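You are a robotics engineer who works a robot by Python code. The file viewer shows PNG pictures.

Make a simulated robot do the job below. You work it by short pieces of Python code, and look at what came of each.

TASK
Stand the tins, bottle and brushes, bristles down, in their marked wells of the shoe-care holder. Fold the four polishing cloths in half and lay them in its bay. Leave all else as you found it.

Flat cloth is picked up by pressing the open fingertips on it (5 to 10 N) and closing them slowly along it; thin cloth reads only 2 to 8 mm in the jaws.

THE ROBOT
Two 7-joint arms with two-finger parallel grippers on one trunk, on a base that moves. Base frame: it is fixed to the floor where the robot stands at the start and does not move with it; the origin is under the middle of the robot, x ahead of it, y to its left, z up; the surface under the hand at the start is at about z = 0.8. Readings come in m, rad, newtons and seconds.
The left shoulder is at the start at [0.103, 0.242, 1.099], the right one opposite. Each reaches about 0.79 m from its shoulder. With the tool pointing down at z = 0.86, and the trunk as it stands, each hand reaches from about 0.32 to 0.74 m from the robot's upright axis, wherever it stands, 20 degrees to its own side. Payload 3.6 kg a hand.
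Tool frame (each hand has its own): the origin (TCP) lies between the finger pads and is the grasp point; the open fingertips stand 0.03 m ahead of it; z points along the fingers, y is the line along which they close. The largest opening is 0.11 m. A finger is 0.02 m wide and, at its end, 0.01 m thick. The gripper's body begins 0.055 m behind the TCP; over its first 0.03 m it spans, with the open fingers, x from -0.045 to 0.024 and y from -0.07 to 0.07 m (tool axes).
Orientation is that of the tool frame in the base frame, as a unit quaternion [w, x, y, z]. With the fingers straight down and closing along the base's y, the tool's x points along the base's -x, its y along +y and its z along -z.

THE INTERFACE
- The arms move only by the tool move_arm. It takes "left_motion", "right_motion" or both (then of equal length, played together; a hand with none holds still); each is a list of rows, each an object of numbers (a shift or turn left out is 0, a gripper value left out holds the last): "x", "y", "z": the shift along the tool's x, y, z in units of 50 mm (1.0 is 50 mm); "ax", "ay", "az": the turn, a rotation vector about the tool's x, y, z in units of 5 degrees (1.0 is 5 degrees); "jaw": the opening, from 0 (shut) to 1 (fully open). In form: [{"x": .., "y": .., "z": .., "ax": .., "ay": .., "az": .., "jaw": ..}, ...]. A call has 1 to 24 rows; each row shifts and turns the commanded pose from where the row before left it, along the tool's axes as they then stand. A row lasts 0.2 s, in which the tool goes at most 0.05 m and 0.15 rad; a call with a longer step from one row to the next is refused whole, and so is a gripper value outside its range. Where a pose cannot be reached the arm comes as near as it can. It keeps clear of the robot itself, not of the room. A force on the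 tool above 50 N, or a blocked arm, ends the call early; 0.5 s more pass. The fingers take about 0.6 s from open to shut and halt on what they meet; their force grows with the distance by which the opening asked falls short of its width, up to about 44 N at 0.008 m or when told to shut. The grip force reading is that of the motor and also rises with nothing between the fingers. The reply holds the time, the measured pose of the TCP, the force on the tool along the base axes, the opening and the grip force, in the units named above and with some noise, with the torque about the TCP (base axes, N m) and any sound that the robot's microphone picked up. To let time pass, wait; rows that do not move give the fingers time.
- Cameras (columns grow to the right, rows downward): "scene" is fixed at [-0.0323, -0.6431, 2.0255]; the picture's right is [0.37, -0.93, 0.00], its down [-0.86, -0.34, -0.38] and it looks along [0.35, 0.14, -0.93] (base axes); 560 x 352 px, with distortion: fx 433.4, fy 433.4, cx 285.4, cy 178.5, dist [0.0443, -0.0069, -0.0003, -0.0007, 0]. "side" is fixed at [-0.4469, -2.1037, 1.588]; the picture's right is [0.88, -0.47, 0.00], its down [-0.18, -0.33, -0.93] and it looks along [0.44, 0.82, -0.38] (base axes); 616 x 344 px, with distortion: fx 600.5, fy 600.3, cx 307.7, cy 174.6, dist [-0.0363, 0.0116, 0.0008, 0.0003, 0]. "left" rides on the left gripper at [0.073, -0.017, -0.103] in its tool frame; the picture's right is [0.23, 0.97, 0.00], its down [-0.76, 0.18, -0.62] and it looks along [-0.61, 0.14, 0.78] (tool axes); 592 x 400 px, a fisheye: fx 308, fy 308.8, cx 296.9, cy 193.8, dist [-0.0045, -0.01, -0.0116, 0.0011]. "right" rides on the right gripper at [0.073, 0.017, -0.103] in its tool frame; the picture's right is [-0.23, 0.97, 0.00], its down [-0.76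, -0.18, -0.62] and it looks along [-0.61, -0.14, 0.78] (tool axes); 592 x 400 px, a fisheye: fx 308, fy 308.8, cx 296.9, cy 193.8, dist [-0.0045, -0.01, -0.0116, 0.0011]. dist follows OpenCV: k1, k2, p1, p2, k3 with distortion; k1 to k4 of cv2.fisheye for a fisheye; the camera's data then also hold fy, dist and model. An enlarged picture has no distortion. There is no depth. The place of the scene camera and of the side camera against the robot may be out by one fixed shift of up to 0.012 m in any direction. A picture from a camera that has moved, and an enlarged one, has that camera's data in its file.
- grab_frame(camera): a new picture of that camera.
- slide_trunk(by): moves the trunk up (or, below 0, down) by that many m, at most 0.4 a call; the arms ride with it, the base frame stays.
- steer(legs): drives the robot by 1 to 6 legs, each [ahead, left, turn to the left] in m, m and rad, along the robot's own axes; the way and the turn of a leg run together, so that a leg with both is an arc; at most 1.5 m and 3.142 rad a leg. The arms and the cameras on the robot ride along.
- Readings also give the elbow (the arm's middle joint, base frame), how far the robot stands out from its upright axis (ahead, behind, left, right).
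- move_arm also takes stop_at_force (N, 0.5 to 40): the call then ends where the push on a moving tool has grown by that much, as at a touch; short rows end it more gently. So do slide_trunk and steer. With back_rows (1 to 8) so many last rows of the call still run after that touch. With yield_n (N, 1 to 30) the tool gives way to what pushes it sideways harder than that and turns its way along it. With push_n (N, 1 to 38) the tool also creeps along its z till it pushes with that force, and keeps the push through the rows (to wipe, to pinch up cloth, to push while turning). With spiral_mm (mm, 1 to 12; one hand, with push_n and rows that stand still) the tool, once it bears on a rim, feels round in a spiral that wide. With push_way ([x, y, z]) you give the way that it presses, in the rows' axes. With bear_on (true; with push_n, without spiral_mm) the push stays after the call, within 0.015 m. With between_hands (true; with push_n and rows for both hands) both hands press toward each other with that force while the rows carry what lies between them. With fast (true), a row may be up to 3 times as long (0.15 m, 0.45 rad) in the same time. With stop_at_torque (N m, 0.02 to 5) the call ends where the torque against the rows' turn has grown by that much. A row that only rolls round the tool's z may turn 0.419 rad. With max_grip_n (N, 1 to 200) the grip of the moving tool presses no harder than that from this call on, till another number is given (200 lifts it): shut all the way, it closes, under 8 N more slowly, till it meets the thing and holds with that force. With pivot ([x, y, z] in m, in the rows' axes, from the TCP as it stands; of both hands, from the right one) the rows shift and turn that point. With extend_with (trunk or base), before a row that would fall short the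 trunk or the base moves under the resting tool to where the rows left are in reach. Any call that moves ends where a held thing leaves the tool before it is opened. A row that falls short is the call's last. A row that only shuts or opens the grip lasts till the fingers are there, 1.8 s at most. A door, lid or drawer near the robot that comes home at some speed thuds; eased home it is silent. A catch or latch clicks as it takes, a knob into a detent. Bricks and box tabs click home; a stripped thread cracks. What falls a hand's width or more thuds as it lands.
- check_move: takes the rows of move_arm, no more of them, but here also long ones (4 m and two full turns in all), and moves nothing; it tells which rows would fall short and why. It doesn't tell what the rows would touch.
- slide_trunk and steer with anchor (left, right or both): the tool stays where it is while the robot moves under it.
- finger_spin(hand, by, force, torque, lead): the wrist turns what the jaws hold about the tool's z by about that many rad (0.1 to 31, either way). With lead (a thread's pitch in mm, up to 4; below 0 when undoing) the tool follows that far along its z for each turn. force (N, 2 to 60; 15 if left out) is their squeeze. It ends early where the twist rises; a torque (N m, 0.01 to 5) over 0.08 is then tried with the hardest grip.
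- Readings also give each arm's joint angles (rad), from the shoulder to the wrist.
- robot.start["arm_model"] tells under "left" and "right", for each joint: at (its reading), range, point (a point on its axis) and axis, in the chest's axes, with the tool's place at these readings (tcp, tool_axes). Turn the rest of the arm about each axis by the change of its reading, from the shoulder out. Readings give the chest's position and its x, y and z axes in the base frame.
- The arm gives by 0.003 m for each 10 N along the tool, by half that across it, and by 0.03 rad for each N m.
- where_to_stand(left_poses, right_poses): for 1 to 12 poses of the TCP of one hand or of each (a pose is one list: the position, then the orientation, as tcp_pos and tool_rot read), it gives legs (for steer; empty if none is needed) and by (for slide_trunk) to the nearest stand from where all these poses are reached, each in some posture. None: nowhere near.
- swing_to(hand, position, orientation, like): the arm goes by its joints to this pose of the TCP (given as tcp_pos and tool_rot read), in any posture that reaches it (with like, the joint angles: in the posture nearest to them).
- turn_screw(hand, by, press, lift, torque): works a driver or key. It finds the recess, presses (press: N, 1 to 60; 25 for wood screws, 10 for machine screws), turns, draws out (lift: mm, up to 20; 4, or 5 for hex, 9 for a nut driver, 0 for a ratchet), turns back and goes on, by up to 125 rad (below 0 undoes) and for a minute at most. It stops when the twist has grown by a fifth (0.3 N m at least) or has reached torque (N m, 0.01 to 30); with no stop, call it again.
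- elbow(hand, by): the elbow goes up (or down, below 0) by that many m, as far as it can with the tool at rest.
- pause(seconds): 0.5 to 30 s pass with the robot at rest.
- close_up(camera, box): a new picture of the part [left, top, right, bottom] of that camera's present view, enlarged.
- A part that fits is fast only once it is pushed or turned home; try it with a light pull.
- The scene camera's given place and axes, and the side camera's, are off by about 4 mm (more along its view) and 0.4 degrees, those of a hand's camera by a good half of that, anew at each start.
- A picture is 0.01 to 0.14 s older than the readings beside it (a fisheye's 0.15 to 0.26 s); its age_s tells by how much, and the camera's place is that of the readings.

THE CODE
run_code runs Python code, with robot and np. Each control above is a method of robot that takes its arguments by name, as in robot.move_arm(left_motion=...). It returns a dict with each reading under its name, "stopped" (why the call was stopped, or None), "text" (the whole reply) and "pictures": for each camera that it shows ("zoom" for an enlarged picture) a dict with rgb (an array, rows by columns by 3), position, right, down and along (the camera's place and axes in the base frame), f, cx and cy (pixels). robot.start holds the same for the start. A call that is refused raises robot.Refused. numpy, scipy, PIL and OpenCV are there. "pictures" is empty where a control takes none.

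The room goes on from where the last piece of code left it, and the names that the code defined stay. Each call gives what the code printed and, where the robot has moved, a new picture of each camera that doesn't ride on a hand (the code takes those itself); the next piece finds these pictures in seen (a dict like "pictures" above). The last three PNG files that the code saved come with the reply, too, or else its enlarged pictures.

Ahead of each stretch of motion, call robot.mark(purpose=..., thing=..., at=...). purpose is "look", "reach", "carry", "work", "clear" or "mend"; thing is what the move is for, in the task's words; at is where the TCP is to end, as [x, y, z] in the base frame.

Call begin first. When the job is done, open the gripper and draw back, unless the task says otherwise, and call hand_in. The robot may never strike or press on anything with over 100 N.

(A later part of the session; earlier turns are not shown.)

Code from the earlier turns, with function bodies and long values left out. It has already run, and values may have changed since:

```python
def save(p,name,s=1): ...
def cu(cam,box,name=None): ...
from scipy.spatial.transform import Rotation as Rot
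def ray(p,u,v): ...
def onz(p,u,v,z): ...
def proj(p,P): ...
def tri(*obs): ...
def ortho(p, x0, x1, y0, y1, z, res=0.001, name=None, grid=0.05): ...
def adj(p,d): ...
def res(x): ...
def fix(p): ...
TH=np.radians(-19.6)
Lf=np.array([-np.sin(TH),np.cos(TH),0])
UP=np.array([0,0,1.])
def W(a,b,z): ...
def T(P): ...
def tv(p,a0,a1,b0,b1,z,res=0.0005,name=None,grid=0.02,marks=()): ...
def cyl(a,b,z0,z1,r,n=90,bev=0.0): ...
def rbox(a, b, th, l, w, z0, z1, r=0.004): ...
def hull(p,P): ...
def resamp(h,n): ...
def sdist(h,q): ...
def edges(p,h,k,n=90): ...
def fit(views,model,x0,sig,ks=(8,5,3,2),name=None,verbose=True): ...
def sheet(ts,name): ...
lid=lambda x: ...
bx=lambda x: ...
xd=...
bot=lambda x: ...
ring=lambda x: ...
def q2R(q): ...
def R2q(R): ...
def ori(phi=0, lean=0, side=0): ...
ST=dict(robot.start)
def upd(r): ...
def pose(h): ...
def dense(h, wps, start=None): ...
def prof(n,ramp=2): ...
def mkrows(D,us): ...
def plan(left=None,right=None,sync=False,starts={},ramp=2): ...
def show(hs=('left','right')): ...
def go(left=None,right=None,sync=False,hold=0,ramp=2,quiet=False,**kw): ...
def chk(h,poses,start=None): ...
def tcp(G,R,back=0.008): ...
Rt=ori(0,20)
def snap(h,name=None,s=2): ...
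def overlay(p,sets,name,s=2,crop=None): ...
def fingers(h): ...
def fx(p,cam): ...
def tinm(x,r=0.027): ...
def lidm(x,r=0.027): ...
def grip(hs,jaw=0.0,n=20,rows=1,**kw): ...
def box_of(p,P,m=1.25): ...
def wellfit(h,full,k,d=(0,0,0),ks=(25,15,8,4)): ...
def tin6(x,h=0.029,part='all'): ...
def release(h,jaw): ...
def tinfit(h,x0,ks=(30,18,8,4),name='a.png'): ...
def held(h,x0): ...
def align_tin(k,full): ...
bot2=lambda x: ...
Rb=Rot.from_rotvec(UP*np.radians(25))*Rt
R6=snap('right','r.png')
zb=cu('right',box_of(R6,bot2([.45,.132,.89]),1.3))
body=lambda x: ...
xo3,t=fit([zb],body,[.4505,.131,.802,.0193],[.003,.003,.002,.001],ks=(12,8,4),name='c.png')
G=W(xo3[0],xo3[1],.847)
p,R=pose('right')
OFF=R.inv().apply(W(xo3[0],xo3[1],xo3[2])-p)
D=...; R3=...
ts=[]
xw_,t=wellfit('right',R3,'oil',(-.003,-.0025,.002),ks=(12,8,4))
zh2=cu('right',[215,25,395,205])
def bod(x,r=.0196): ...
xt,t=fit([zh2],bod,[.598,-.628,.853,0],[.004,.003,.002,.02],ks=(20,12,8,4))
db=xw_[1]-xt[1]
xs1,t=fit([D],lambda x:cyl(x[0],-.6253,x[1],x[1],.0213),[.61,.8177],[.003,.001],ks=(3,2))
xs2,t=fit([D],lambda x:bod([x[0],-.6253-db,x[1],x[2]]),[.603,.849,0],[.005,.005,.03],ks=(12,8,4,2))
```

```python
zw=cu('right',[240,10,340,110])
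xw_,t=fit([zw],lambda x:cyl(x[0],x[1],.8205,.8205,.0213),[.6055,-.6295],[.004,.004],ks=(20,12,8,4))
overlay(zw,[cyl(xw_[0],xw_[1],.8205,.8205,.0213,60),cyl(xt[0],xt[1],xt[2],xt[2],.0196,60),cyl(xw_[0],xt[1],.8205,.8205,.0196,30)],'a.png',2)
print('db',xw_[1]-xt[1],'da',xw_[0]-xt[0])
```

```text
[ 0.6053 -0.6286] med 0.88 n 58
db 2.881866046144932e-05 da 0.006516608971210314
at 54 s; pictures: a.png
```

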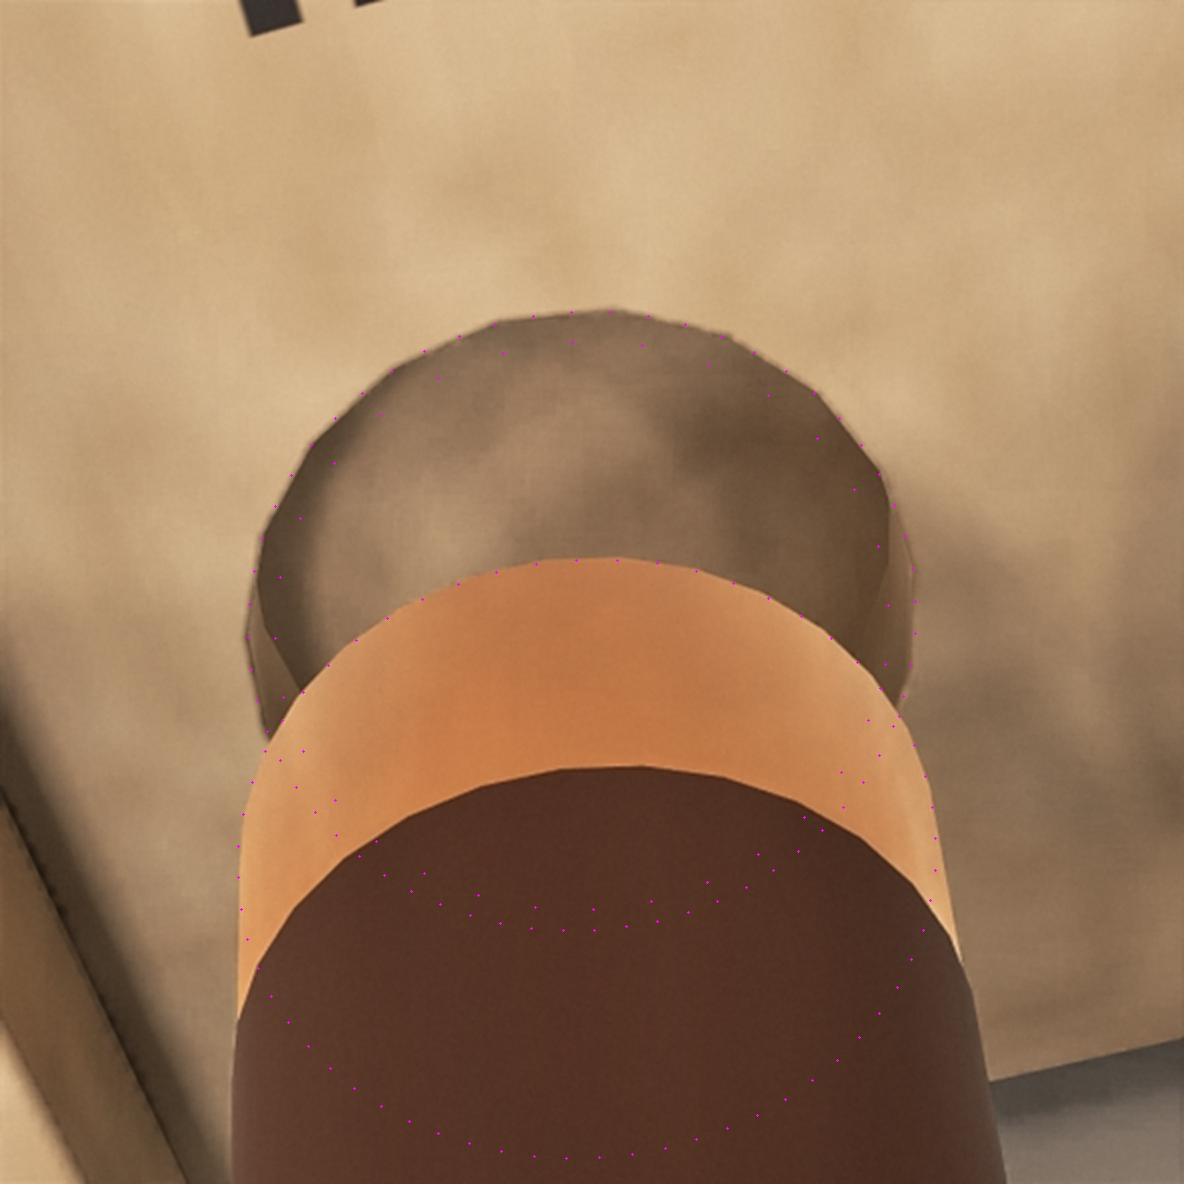

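```python
p,R=pose('right'); d=W(.0063,0,0)
robot.mark(purpose='carry',thing='oil bottle',at=(p+d-UP*.041).tolist())
go(right=[dict(p=p+d-UP*.018,R=R,v=.3,r=.004),dict(p=p+d-UP*.047,v=.25)],stop_at_force=4)
print('dz',pose('right')[0][2]-p[2], T(pose('right')[0]-p))
D=fx(cu('side',[318,185,378,240]),'side'); overlay(D,[cyl(.6105,-.6253,.8177,.8177,.0213,40)],'b.png',1.5)
zh2=cu('right',[215,25,395,205],'a.png')
```

```text
STOPPED stopped in row 6 (right hand): the force on the tool changed by as much as was asked; the commanded pose now lies on the row's line, as far along as the tool got
rows 6 t 57.0 ["right joints allow a turn about the tool's z of: [3.142, -2.793]", "stopped in row 6 (right hand): the force on the tool changed by as much as was asked; the commanded pose now lies on the row's line, as far along as the tool got"]
right tcp [ 0.6051 -0.6277  0.8774] tip [ 0.6155 -0.6278  0.8492] w 0.0384 gf 12.4 F [ 0.3  0.1 -1. ] elb [ 0.292 -0.485  1.104]
dz -0.041000000000000036 [ 0.0067  0.0011 -0.041 ]
at 57 s; pictures: scene, side, b.png, a.png
```

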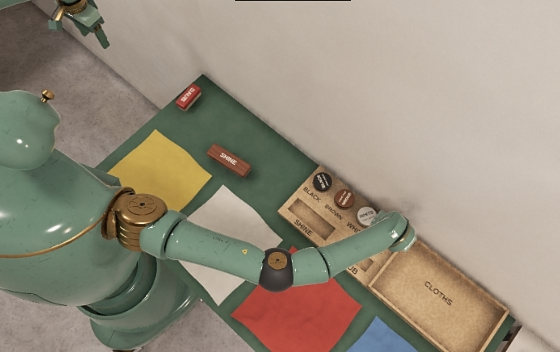

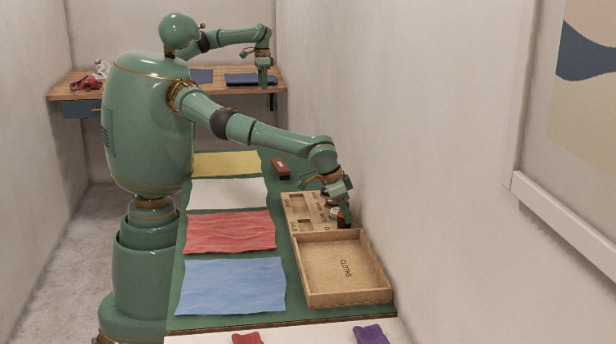

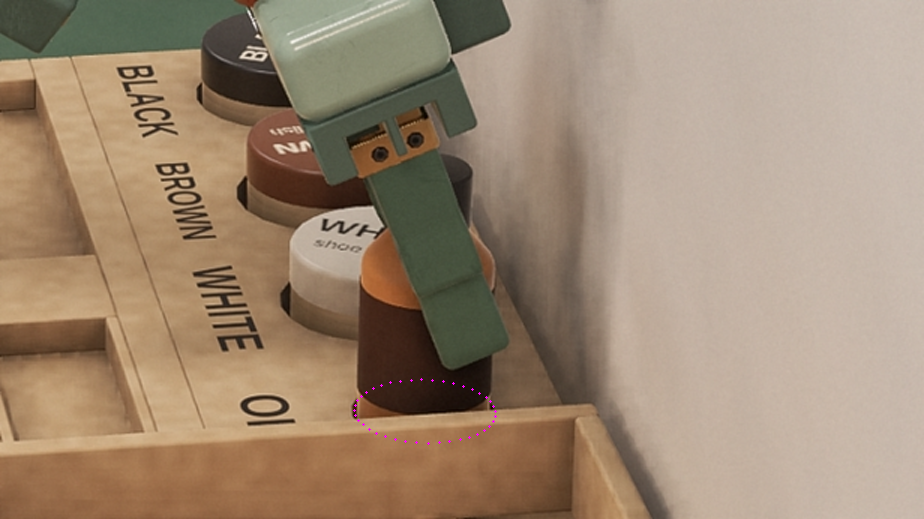

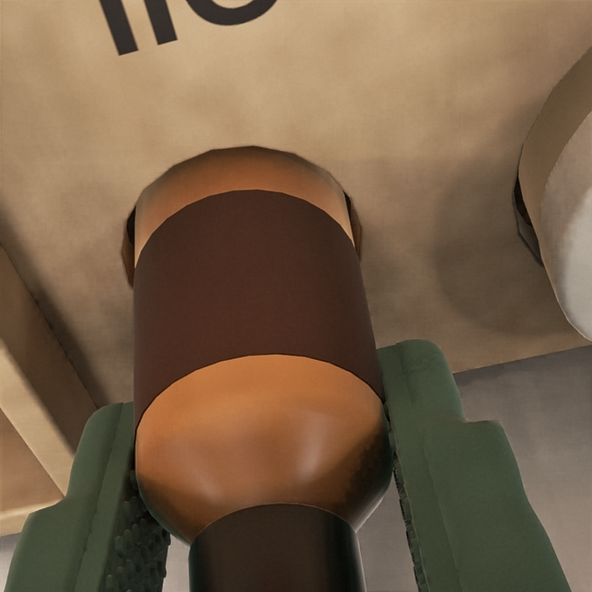

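```python
p,R=pose('right')
Rs=ori(97.8); Rd=ori(6.7)
Gs=W(.479,-.125,.827); Gd=W(.556,.1296,.827)
chk('left',[(tcp(Gd+UP*.04,Rd),Rd),(tcp(Gd,Rd),Rd)])
chk('right',[(p+UP*.08,Rt),(tcp(Gs+UP*.04,Rs),Rs),(tcp(Gs,Rs),Rs),(tcp(W(.506,-.429,.88),ori(90)),ori(90)),(tcp(W(.506,-.429,.83),ori(90)),ori(90))])
robot.mark(purpose='clear',thing='oil bottle',at=(p+UP*.08).tolist())
release('right',0.54)
robot.mark(purpose='reach',thing='shine brush and daub brush',at=tcp(Gs,Rs).tolist())
go(right=[dict(p=p+W(-.012,0,.10),R=Rt,v=.7,r=.03),dict(p=tcp(Gs+W(0,-.05,.075),Rs),R=Rs,jaw=.62),dict(p=tcp(Gs+UP*.04,Rs),v=.7)],
   left=[dict(p=tcp(Gd+W(0,.02,.09),Rd),R=Rd,jaw=.55),dict(p=tcp(Gd+UP*.04,Rd),v=.7)])
R7=snap('right','r.png'); L7=snap('left','l.png')
```

```text
every row is in reach
every row is in reach
rows 19 t 62.1 ["left joints allow a turn about the tool's z of: [4.538, -1.92]", "right joints allow a turn about the tool's z of: [2.618, -3.84]"]
left tcp [0.5561 0.1303 0.8891] tip [0.5562 0.1303 0.8591] w 0.0609 gf 0.1 F [-0.2 -0.1  0.1] elb [0.325 0.306 1.096]
right tcp [ 0.4761 -0.1259  0.8922] tip [ 0.4761 -0.1257  0.8622] w 0.0683 gf 0.1 F [0.  0.  0.2] elb [ 0.402 -0.405  1.042]
at 62 s; pictures: scene, side, r.png, l.png
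```

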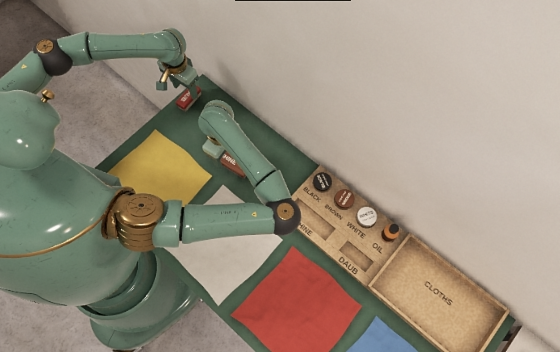

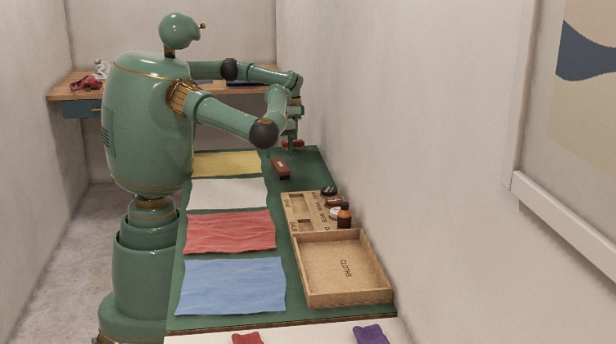

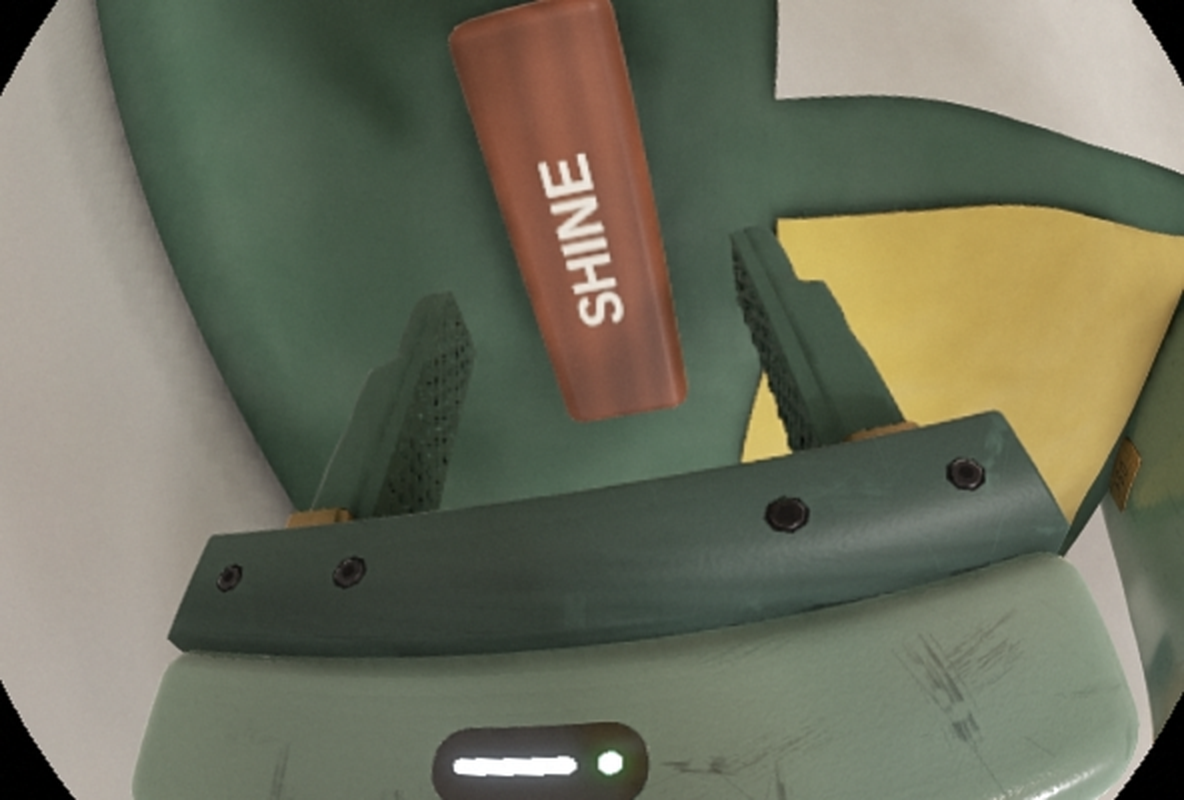

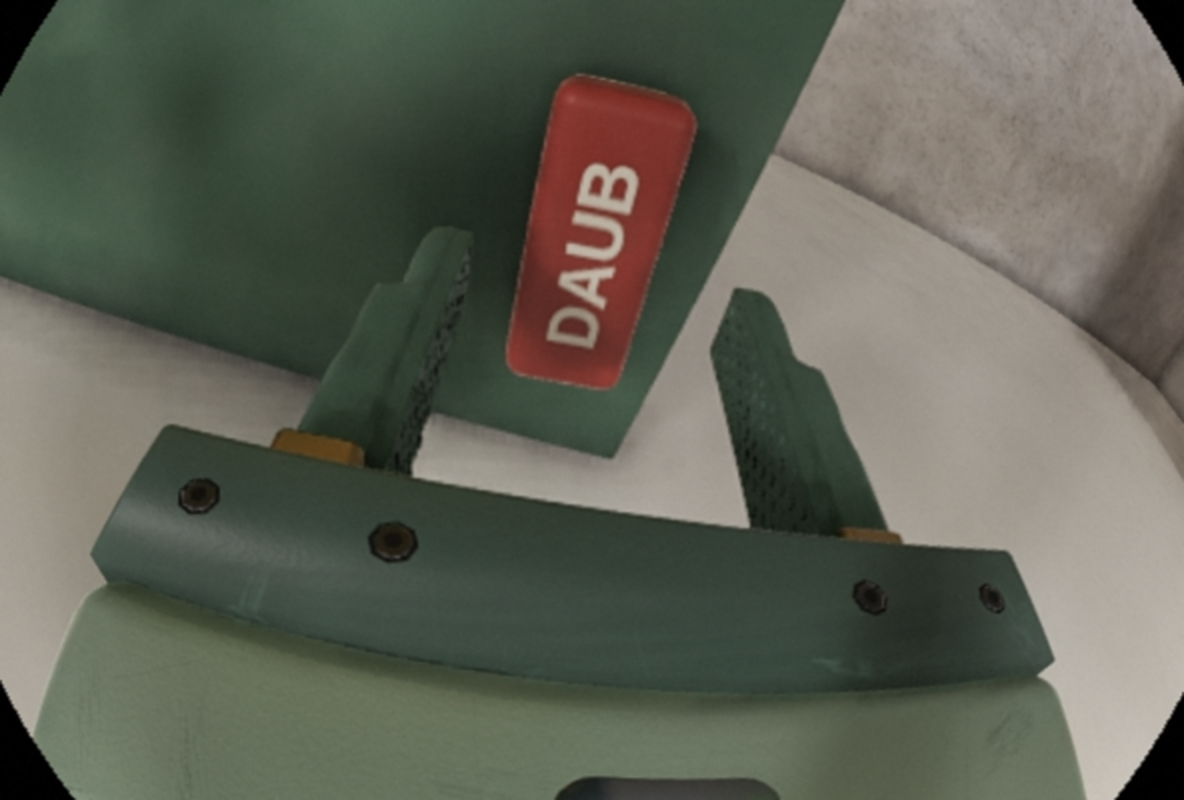

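```python
zs=cu('right',[180,0,400,220]); zd=cu('left',[215,25,395,205])
ts=[]
xs2_,t=fit([zs],lambda x:rbox(x[0],x[1],x[2],x[3],x[4],.8365-.017,.8365,.005),[.479,-.125,1.706,.138,.041],[.004,.004,.03,.003,.002],ks=(20,12,8,4));ts.append(t)
xd2,t=fit([zd],lambda x:rbox(x[0],x[1],x[2],x[3],x[4],.8355-.017,.8355,.005),[.556,.1296,.117,.087,.035],[.004,.004,.03,.003,.002],ks=(20,12,8,4));ts.append(t)
sheet([np.hstack(ts)],'a.png'); print(np.degrees([xs2_[2],xd2[2]]))
overlay(L7,[fingers('left')],'l.png',3,(150,60,450,280))
Z12=fx(cu('scene',[270,185,400,290]),'scene')
tv(Z12,0.45,0.56,-0.67,-0.33,0.8177,0.0003,'t1.png',grid=0.01);
```

```text
[ 0.479  -0.1267  1.7032  0.1369  0.0432] med 0.39 n 95
[0.5592 0.132  0.1247 0.0976 0.0388] med 0.33 n 90
[97.5868  7.144 ]
at 62 s; pictures: a.png, l.png, t1.png
```

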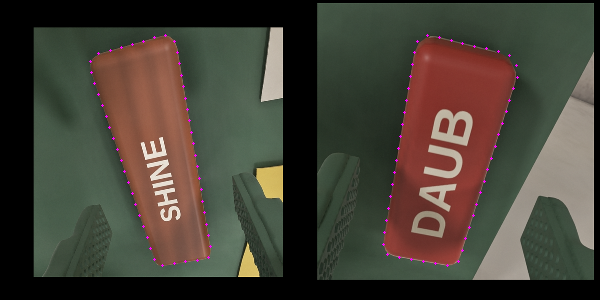

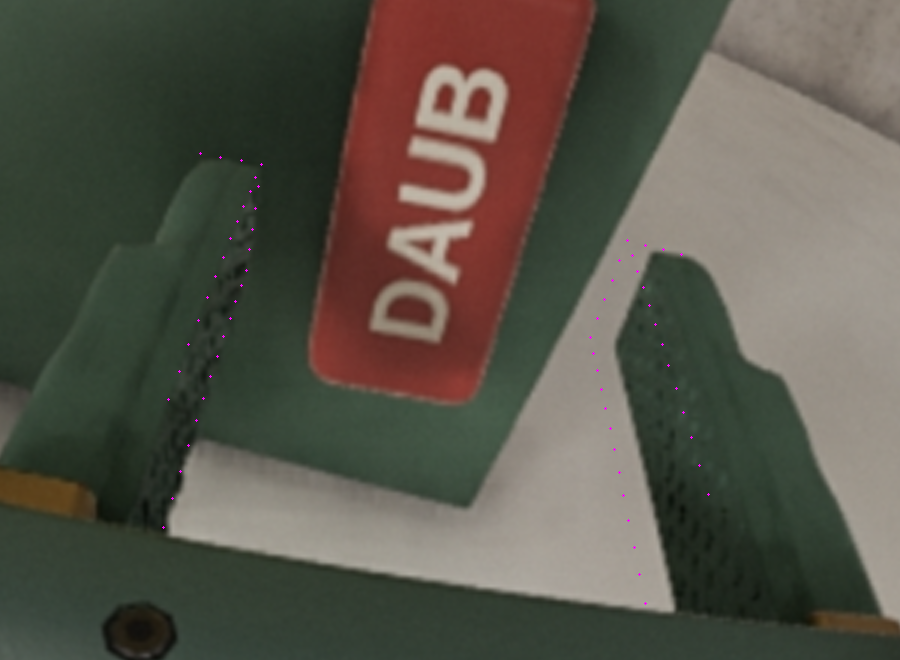

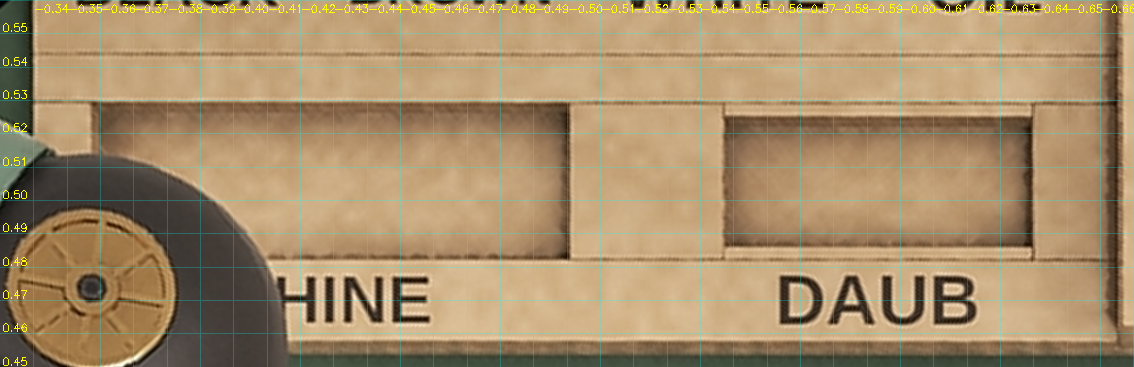

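```python
print({k:v for k,v in L7.items() if k!='rgb'}); print({k:v for k,v in zd.items() if k not in('rgb','_g')})
print('corner',T(onz(L7,306,228.5,.80)))
for u,v in((560,75),(697,110),(507,370),(620,390)): print(T(onz(L7,u/2,v/2,.83)))
DA3=fx(cu('side',[262,105,332,165]),'side'); Z13=fx(cu('scene',[150,50,230,120]),'scene')
overlay(DA3,[bx(xd)[::3],fingers('left')],'a.png',2); overlay(Z13,[bx(xd)[::3],fingers('left')],'b.png',2)
overlay(zd,[bx(xd)[::1],fingers('left')],'c.png',1.5)
```

```text
{'position': array([ 0.4924, -0.0624,  0.9928]), 'right': array([-0.0018,  1.    , -0.0024]), 'down': array([0.7813, 0.003 , 0.6242]), 'along': array([ 0.6242, -0.0007, -0.7813]), 'f': 308.0, 'cx': 296.9, 'cy': 193.8, 'fy': 308.8, 'dist': array([-0.0045, -0.01  , -0.0116,  0.0011]), 'model': 'fisheye', 'age_s': 0.19}
{'position': array([ 0.4924, -0.0624,  0.9928]), 'right': array([-0.0018,  1.    , -0.0024]), 'down': array([0.7813, 0.003 , 0.6242]), 'along': array([ 0.6242, -0.0007, -0.7813]), 'f': 874.6, 'cx': 267.1, 'cy': 558.0, 'age_s': 0.19}
corner [0.6641 0.1787 0.8   ]
[0.5136 0.1071 0.83  ]
[0.51  0.144 0.83 ]
[0.6101 0.1202 0.83  ]
[0.6053 0.1586 0.83  ]
at 62 s; pictures: a.png, b.png, c.png
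```

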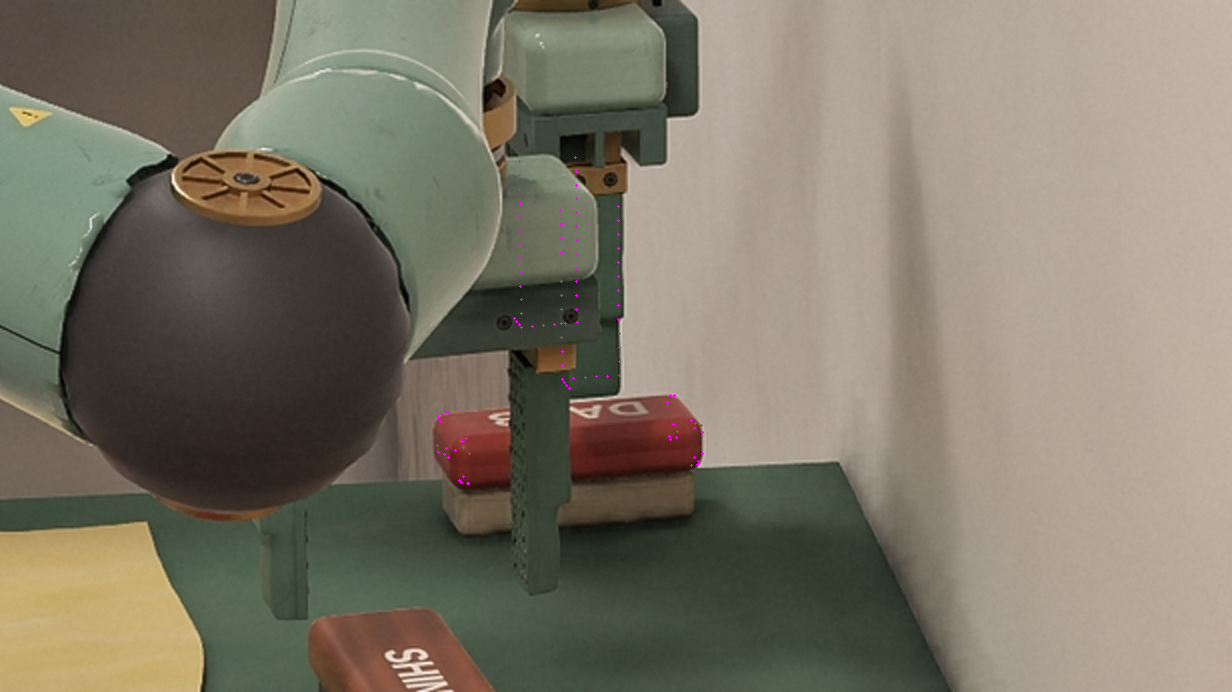

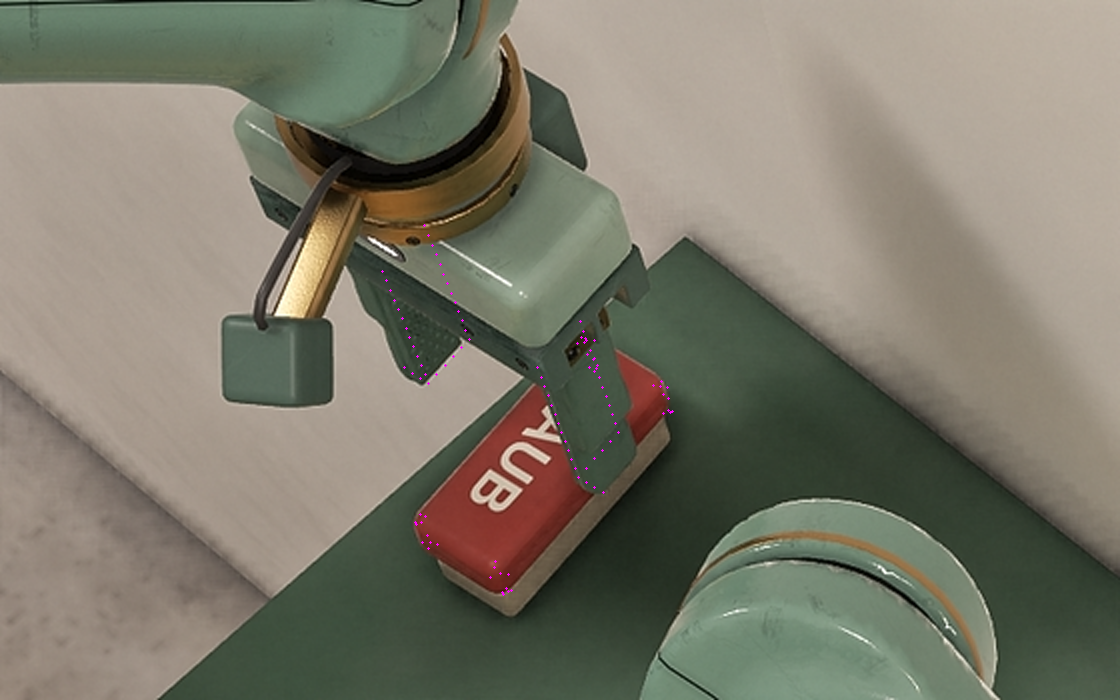

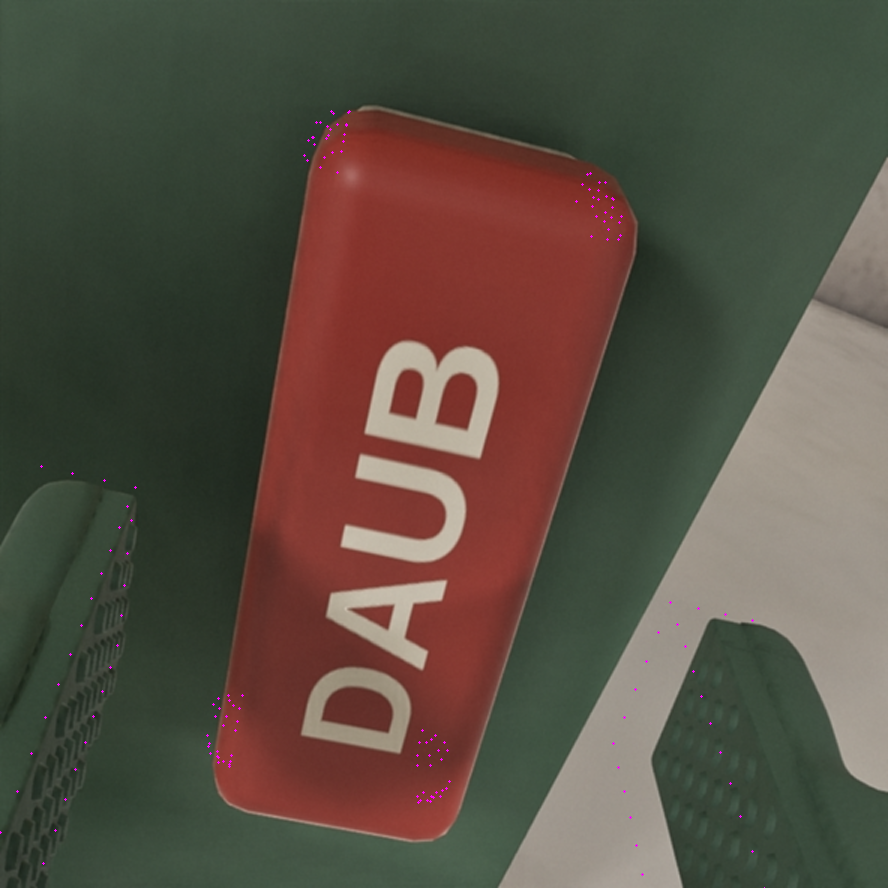

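```python
Rs=ori(97.6); Rd=ori(6.9)
Gs=W(.479,-.1265,.8275); Gd=W(.556,.130,.8275)
robot.mark(purpose='reach',thing='shine brush and daub brush',at=tcp(Gs,Rs).tolist())
go(right=[dict(p=tcp(Gs+UP*.02,Rs),R=Rs,v=.45,r=.01),dict(p=tcp(Gs,Rs),v=.4)],left=[dict(p=tcp(Gd,Rd),R=Rd,v=.4)])
grip(['left','right'],n=22)
zs=cu('right',[150,0,430,280],'a.png'); zd=cu('left',[185,25,425,265],'b.png')
PS=pose('right');PD=pose('left')
```

```text
rows 4 t 63.4 ["left joints allow a turn about the tool's z of: [4.538, -1.92]", "right joints allow a turn about the tool's z of: [2.618, -3.665]"]
left tcp [0.5561 0.1307 0.8497] tip [0.5561 0.1307 0.8197] w 0.0609 gf 0.0 F [-0.4 -0.  -0.1] elb [0.325 0.303 1.072]
right tcp [ 0.4795 -0.1263  0.8499] tip [ 0.4794 -0.1262  0.8199] w 0.0683 gf 0.2 F [ 0.2 -0.   0.1] elb [ 0.396 -0.403  1.022]
t 64.7 None
left tcp [0.5573 0.1307 0.8497] tip [0.5572 0.1307 0.8197] w 0.0354 gf 18.7 F [-0.2 -0.1 -0.1] elb [0.325 0.301 1.072]
right tcp [ 0.4793 -0.1259  0.8494] tip [ 0.4792 -0.126   0.8194] w 0.0435 gf 20.0 F [0.2 0.1 0.1] elb [ 0.397 -0.402  1.022]
at 65 s; pictures: scene, side, a.png, b.png
```

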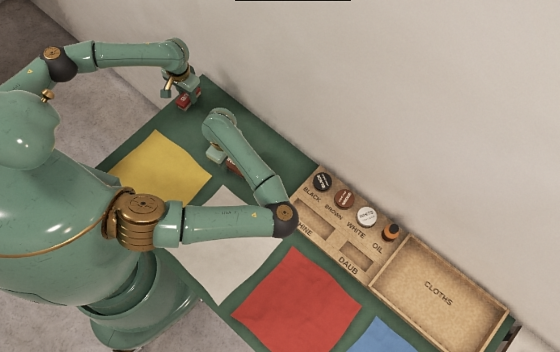

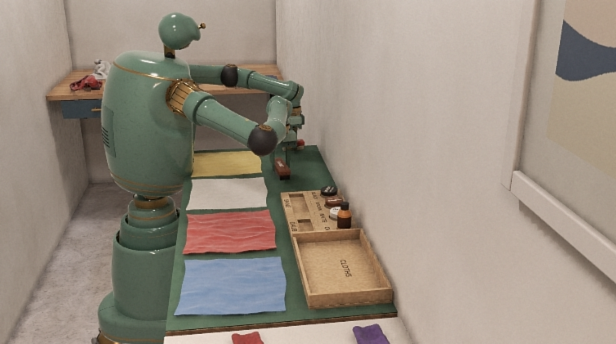

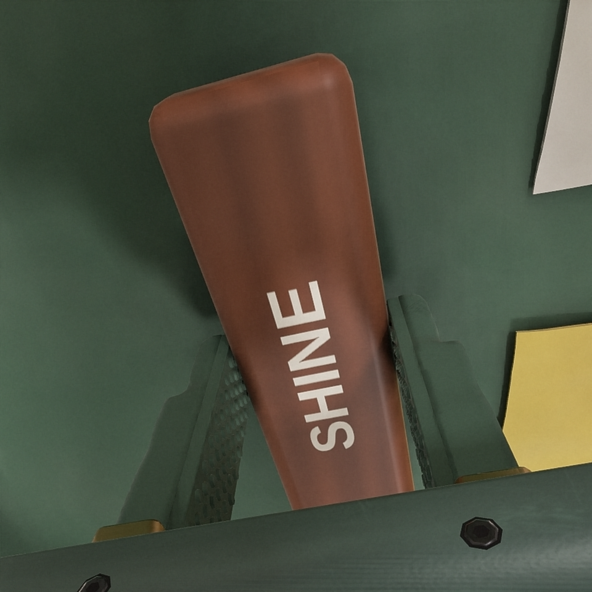

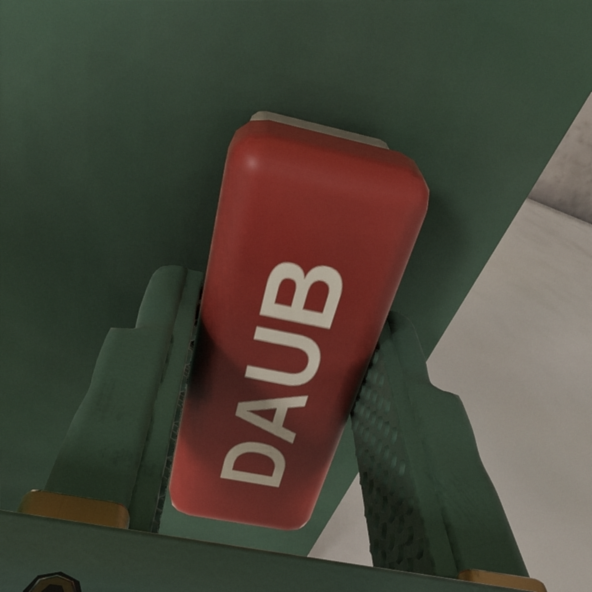

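```python
def base(): return np.array(ST['robot x, y, heading'],float)
def virt(stand,p,R):
    # pose in the world, as it would be for the robot at 'stand' (a,b; facing the table), mapped to the present robot
    x,y,hd=base(); D=Rot.from_rotvec(UP*(hd-TH))
    return D.apply(np.array(p)-W(stand[0],stand[1],0))+[x,y,0], D*R
def tip2tcp(a,b,z,R): return W(a,b,z)-R.apply([0,0,.03])
HS=.085
def clothposes(h,bc):
    sg=1 if h=='left' else -1; R0_=ori(-90*sg); R1_=ori(-90*sg,32); bb=-.822+sg*HS
    return [(tip2tcp(.287,bc+sg*HS,.86,R0_),R0_),(tip2tcp(.287,bc+sg*HS,.80,R0_),R0_),(tip2tcp(.287,bc+sg*HS,.96,R0_),R0_),(tip2tcp(.635,bb,.96,R1_),R1_),(tip2tcp(.635,bb,.91,R1_),R1_),(tip2tcp(.515,bb,.82,R1_),R1_)]
for st in ((-.08,-.76),(-.05,-.74)):
  for bc in (-.563,-.86):
    for h in('left','right'):
        print(st,bc,h,end=': ')
        pre=[(tip2tcp(.5055,-.593,.90,ori(-90)),ori(-90)),(tip2tcp(.5055,-.593,.826,ori(-90)),ori(-90))] if h=='left' else [(tip2tcp(.35,-.85,.92,ori(90)),ori(90))]
        chk(h,[virt(st,*q) for q in pre+clothposes(h,bc)])
```

```text
(-0.08, -0.76) -0.563 left: every row is in reach
(-0.08, -0.76) -0.563 right: right hand would fall short: row 2, 3, 4, 5, 6, 7 (row 2: the arm would meet the other arm; short by 0.026 m and 0.0 rad; another posture of the arm reaches the last pose; with extend_with the robot looks for a place from which the rows are in reach)
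(-0.08, -0.76) -0.86 left: every row is in reach
(-0.08, -0.76) -0.86 right: every row is in reach
(-0.05, -0.74) -0.563 left: left hand would fall short: row 3, 5 (row 3: joint 4 at its end (1 is at the shoulder); short by 0.009 m and 0.0 rad; another posture of the arm reaches the last pose; with extend_with the robot looks for a place from which the rows are in reach)
(-0.05, -0.74) -0.563 right: right hand would fall short: row 5, 6, 7 (row 5: the arm would meet the other arm; short by 0.317 m and 0.419 rad; another posture of the arm reaches the last pose; with extend_with the robot looks for a place from which the rows are in reach)
(-0.05, -0.74) -0.86 left: every row is in reach
(-0.05, -0.74) -0.86 right: right hand would fall short: row 2, 4 (row 2: joint 4 at its end (1 is at the shoulder); short by 0.01 m and 0.0 rad; another posture of the arm reaches the last pose; with extend_with the robot looks for a place from which the rows are in reach)
at 65 s; pictures: scene, side
```

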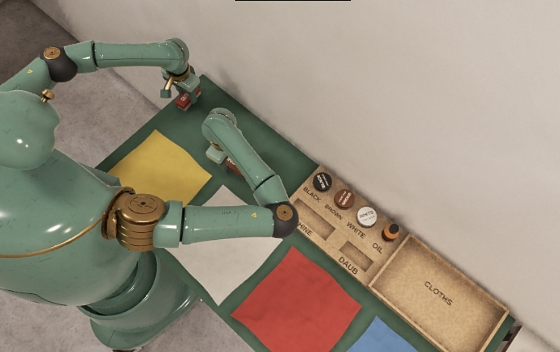

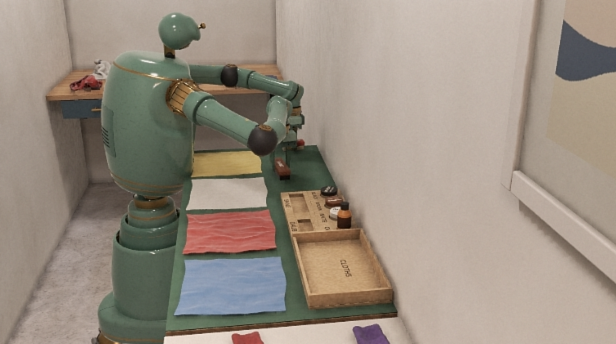

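```python
STAND=(-.09,-.76)
xh,t=fit([zs],lambda x:rbox(x[0],x[1],x[2],.1369,.0435,x[3]-.017,x[3],.005),[.479,-.1267,1.703,.8365],[.003,.003,.02,.001],ks=(12,8,4))
pr,Rr=pose('right'); pl,Rl=pose('left')
OFFs=Rr.inv().apply(W(xh[0],xh[1],.8365)-pr); print(OFFs)
R90=ori(90); tgt=W(.5058-.002,-.4295-.003,.8365+.018+.018)-R90.apply(OFFs)
ql,Sl=virt(STAND,tip2tcp(.5055,-.593,.93,ori(-90)),ori(-90)); print(T(ql))
robot.mark(purpose='carry',thing='shine brush',at=(tgt-UP*.028).tolist())
go(right=[dict(p=pr+UP*.07,R=Rr,v=.7,r=.035),dict(p=tgt+W(0,.03,.03),R=R90,r=.025),dict(p=tgt,v=.6)],
   left=[dict(p=pl+UP*.075,R=Rl,v=.7,r=.035),dict(p=ql,R=Sl)])
R8=snap('right','r.png')
D=fx(cu('side',[272,165,337,230]),'side')
def rect(a,b,l,w,z,n=12):
    t=np.linspace(-.5,.5,n); return np.array([W(a+s*w/2,b+l*u,z) for s in(1,-1) for u in t]+[W(a+w*u,b+s*l/2,z) for s in(1,-1) for u in t])
overlay(D,[rect(.5058,-.4295,.143,.047,.8177)],'b.png',2)
```

```text
[ 0.4788 -0.1259  1.7053  0.8353] med 0.46 n 83
[-0.0002  0.0004  0.0129]
[0.5049 0.3553 0.96  ]
rows 14 t 68.1 ["left joints allow a turn about the tool's z of: [3.491, -3.665]", "right joints allow a turn about the tool's z of: [4.538, -2.269]"]
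left tcp [0.5044 0.3555 0.9595] tip [0.5043 0.3554 0.9295] w 0.035 gf 22.0 F [ 0.  -0.1 -0.6] elb [0.246 0.474 1.089]
right tcp [ 0.5036 -0.4334  0.884 ] tip [ 0.5036 -0.4334  0.854 ] w 0.0435 gf 20.0 F [-0.   0.1 -0.9] elb [ 0.228 -0.499  1.143]
at 68 s; pictures: scene, side, r.png, b.png
```

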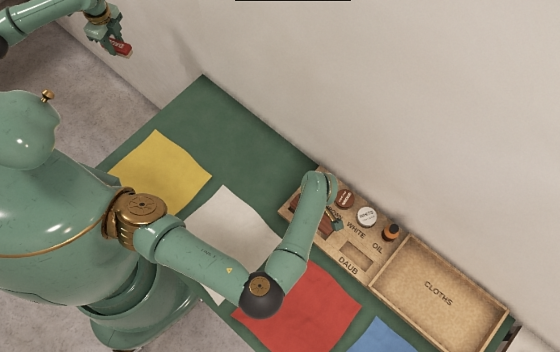

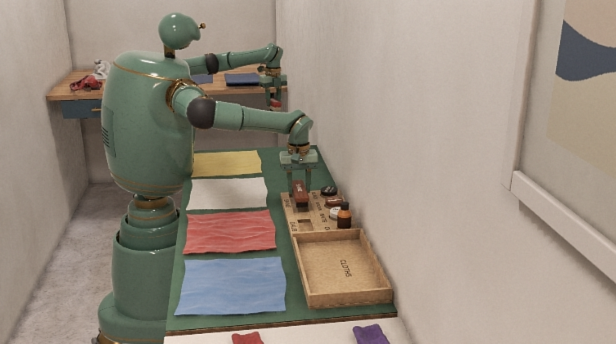

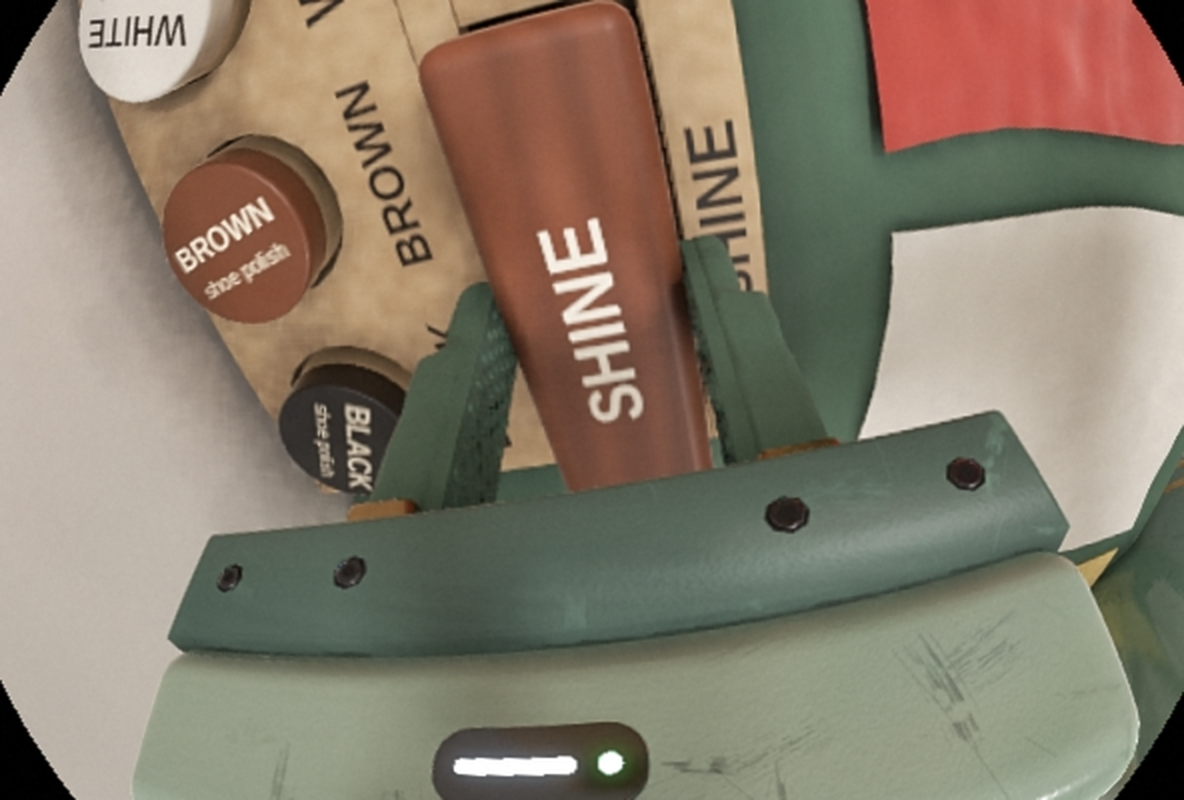

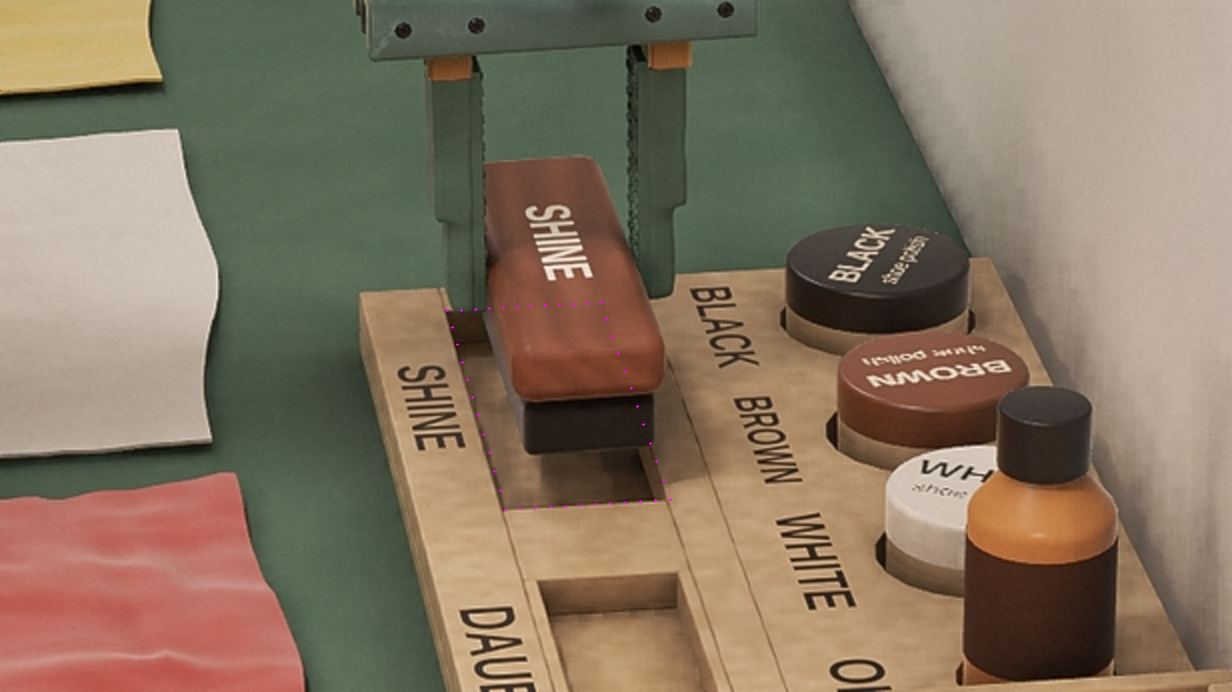

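```python
print([T(onz(R8,u/2,v/2,.8195)) for u,v in((465,32),(575,1),(650,60),(668,190))])
Z14=fx(cu('scene',[275,180,365,260]),'scene')
p,R=pose('right'); c=T(p+R.apply(OFFs)); print(c)
xx,t=fit([D,Z14],lambda x:rbox(x[0],x[1],x[2],.1369,.0435,x[3]-.017,x[3],.005),[c[0]+.003,c[1]+.003,np.pi/2,c[2]-.002],[.003,.003,.02,.002],ks=(8,4,2),name='a.png')
overlay(Z14,[rect(.5058,-.4295,.143,.047,.8177)],'b.png',2)
```

```text
[array([ 0.5234, -0.5006,  0.8195]), array([ 0.4935, -0.501 ,  0.8195]), array([ 0.4781, -0.4809,  0.8195]), array([ 0.4805, -0.4426,  0.8195])]
[ 0.5032 -0.4332  0.8711]
[ 0.5068 -0.4287  1.5744  0.8673] med 0.68 n 116
at 68 s; pictures: a.png, b.png
```

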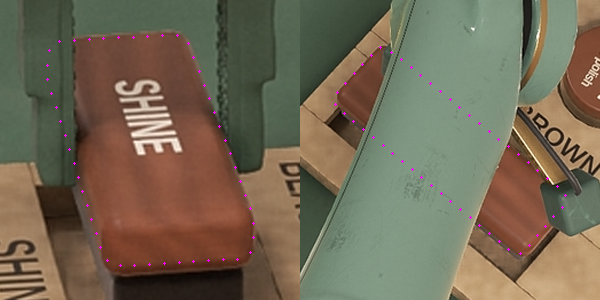

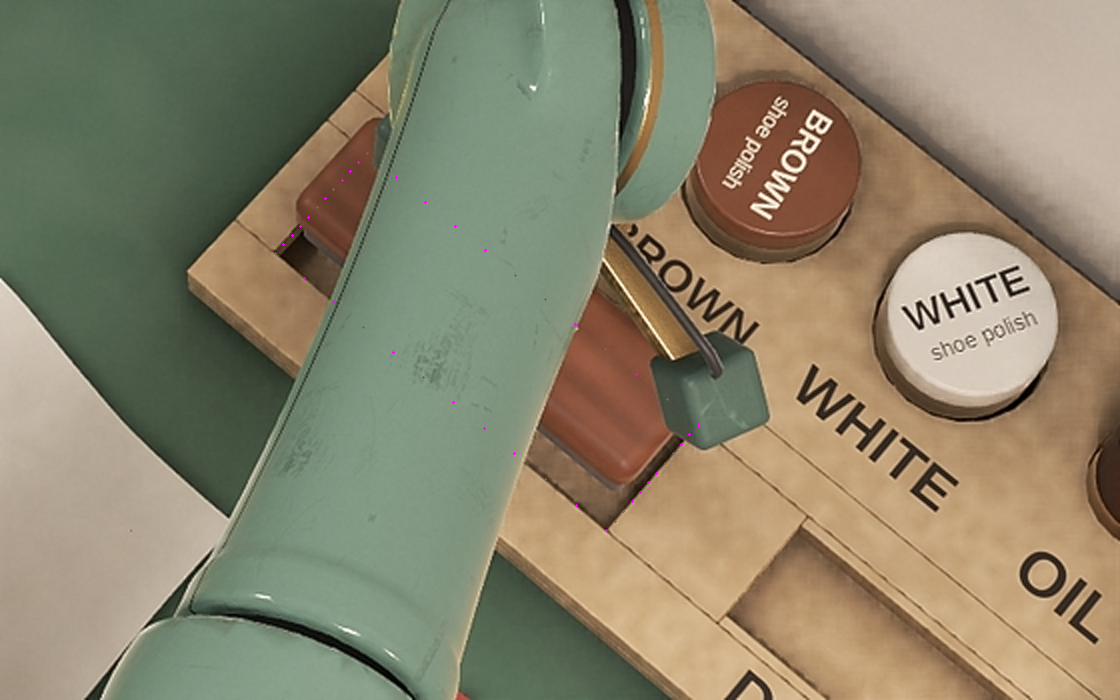

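```python
p,R=pose('right'); d=W(-.001,.001,0)
robot.mark(purpose='carry',thing='shine brush',at=(p+d-UP*.025).tolist())
go(right=[dict(p=p+d-UP*.008,R=R,v=.3,r=.003),dict(p=p+d-UP*.031,v=.25)],stop_at_force=4)
print('dz',pose('right')[0][2]-p[2], 'vs pick',pose('right')[0][2]-PS[0][2])
D=fx(cu('side',[272,165,337,230]),'side')
overlay(D,[rect(.5058,-.4295,.143,.047,.8177)],'b.png',1.5)
```

```text
STOPPED stopped in row 5 (right hand): the force on the tool changed by as much as was asked; the commanded pose now lies on the row's line, as far along as the tool got
rows 5 t 70.1 ["right joints allow a turn about the tool's z of: [4.712, -2.269]", "stopped in row 5 (right hand): the force on the tool changed by as much as was asked; the commanded pose now lies on the row's line, as far along as the tool got"]
right tcp [ 0.5023 -0.4322  0.8582] tip [ 0.5024 -0.4321  0.8282] w 0.0435 gf 20.3 F [ 0.2  0.3 -0.9] elb [ 0.234 -0.499  1.14 ]
dz -0.025800000000000045 vs pick 0.008799999999999919
at 70 s; pictures: scene, side, b.png
```

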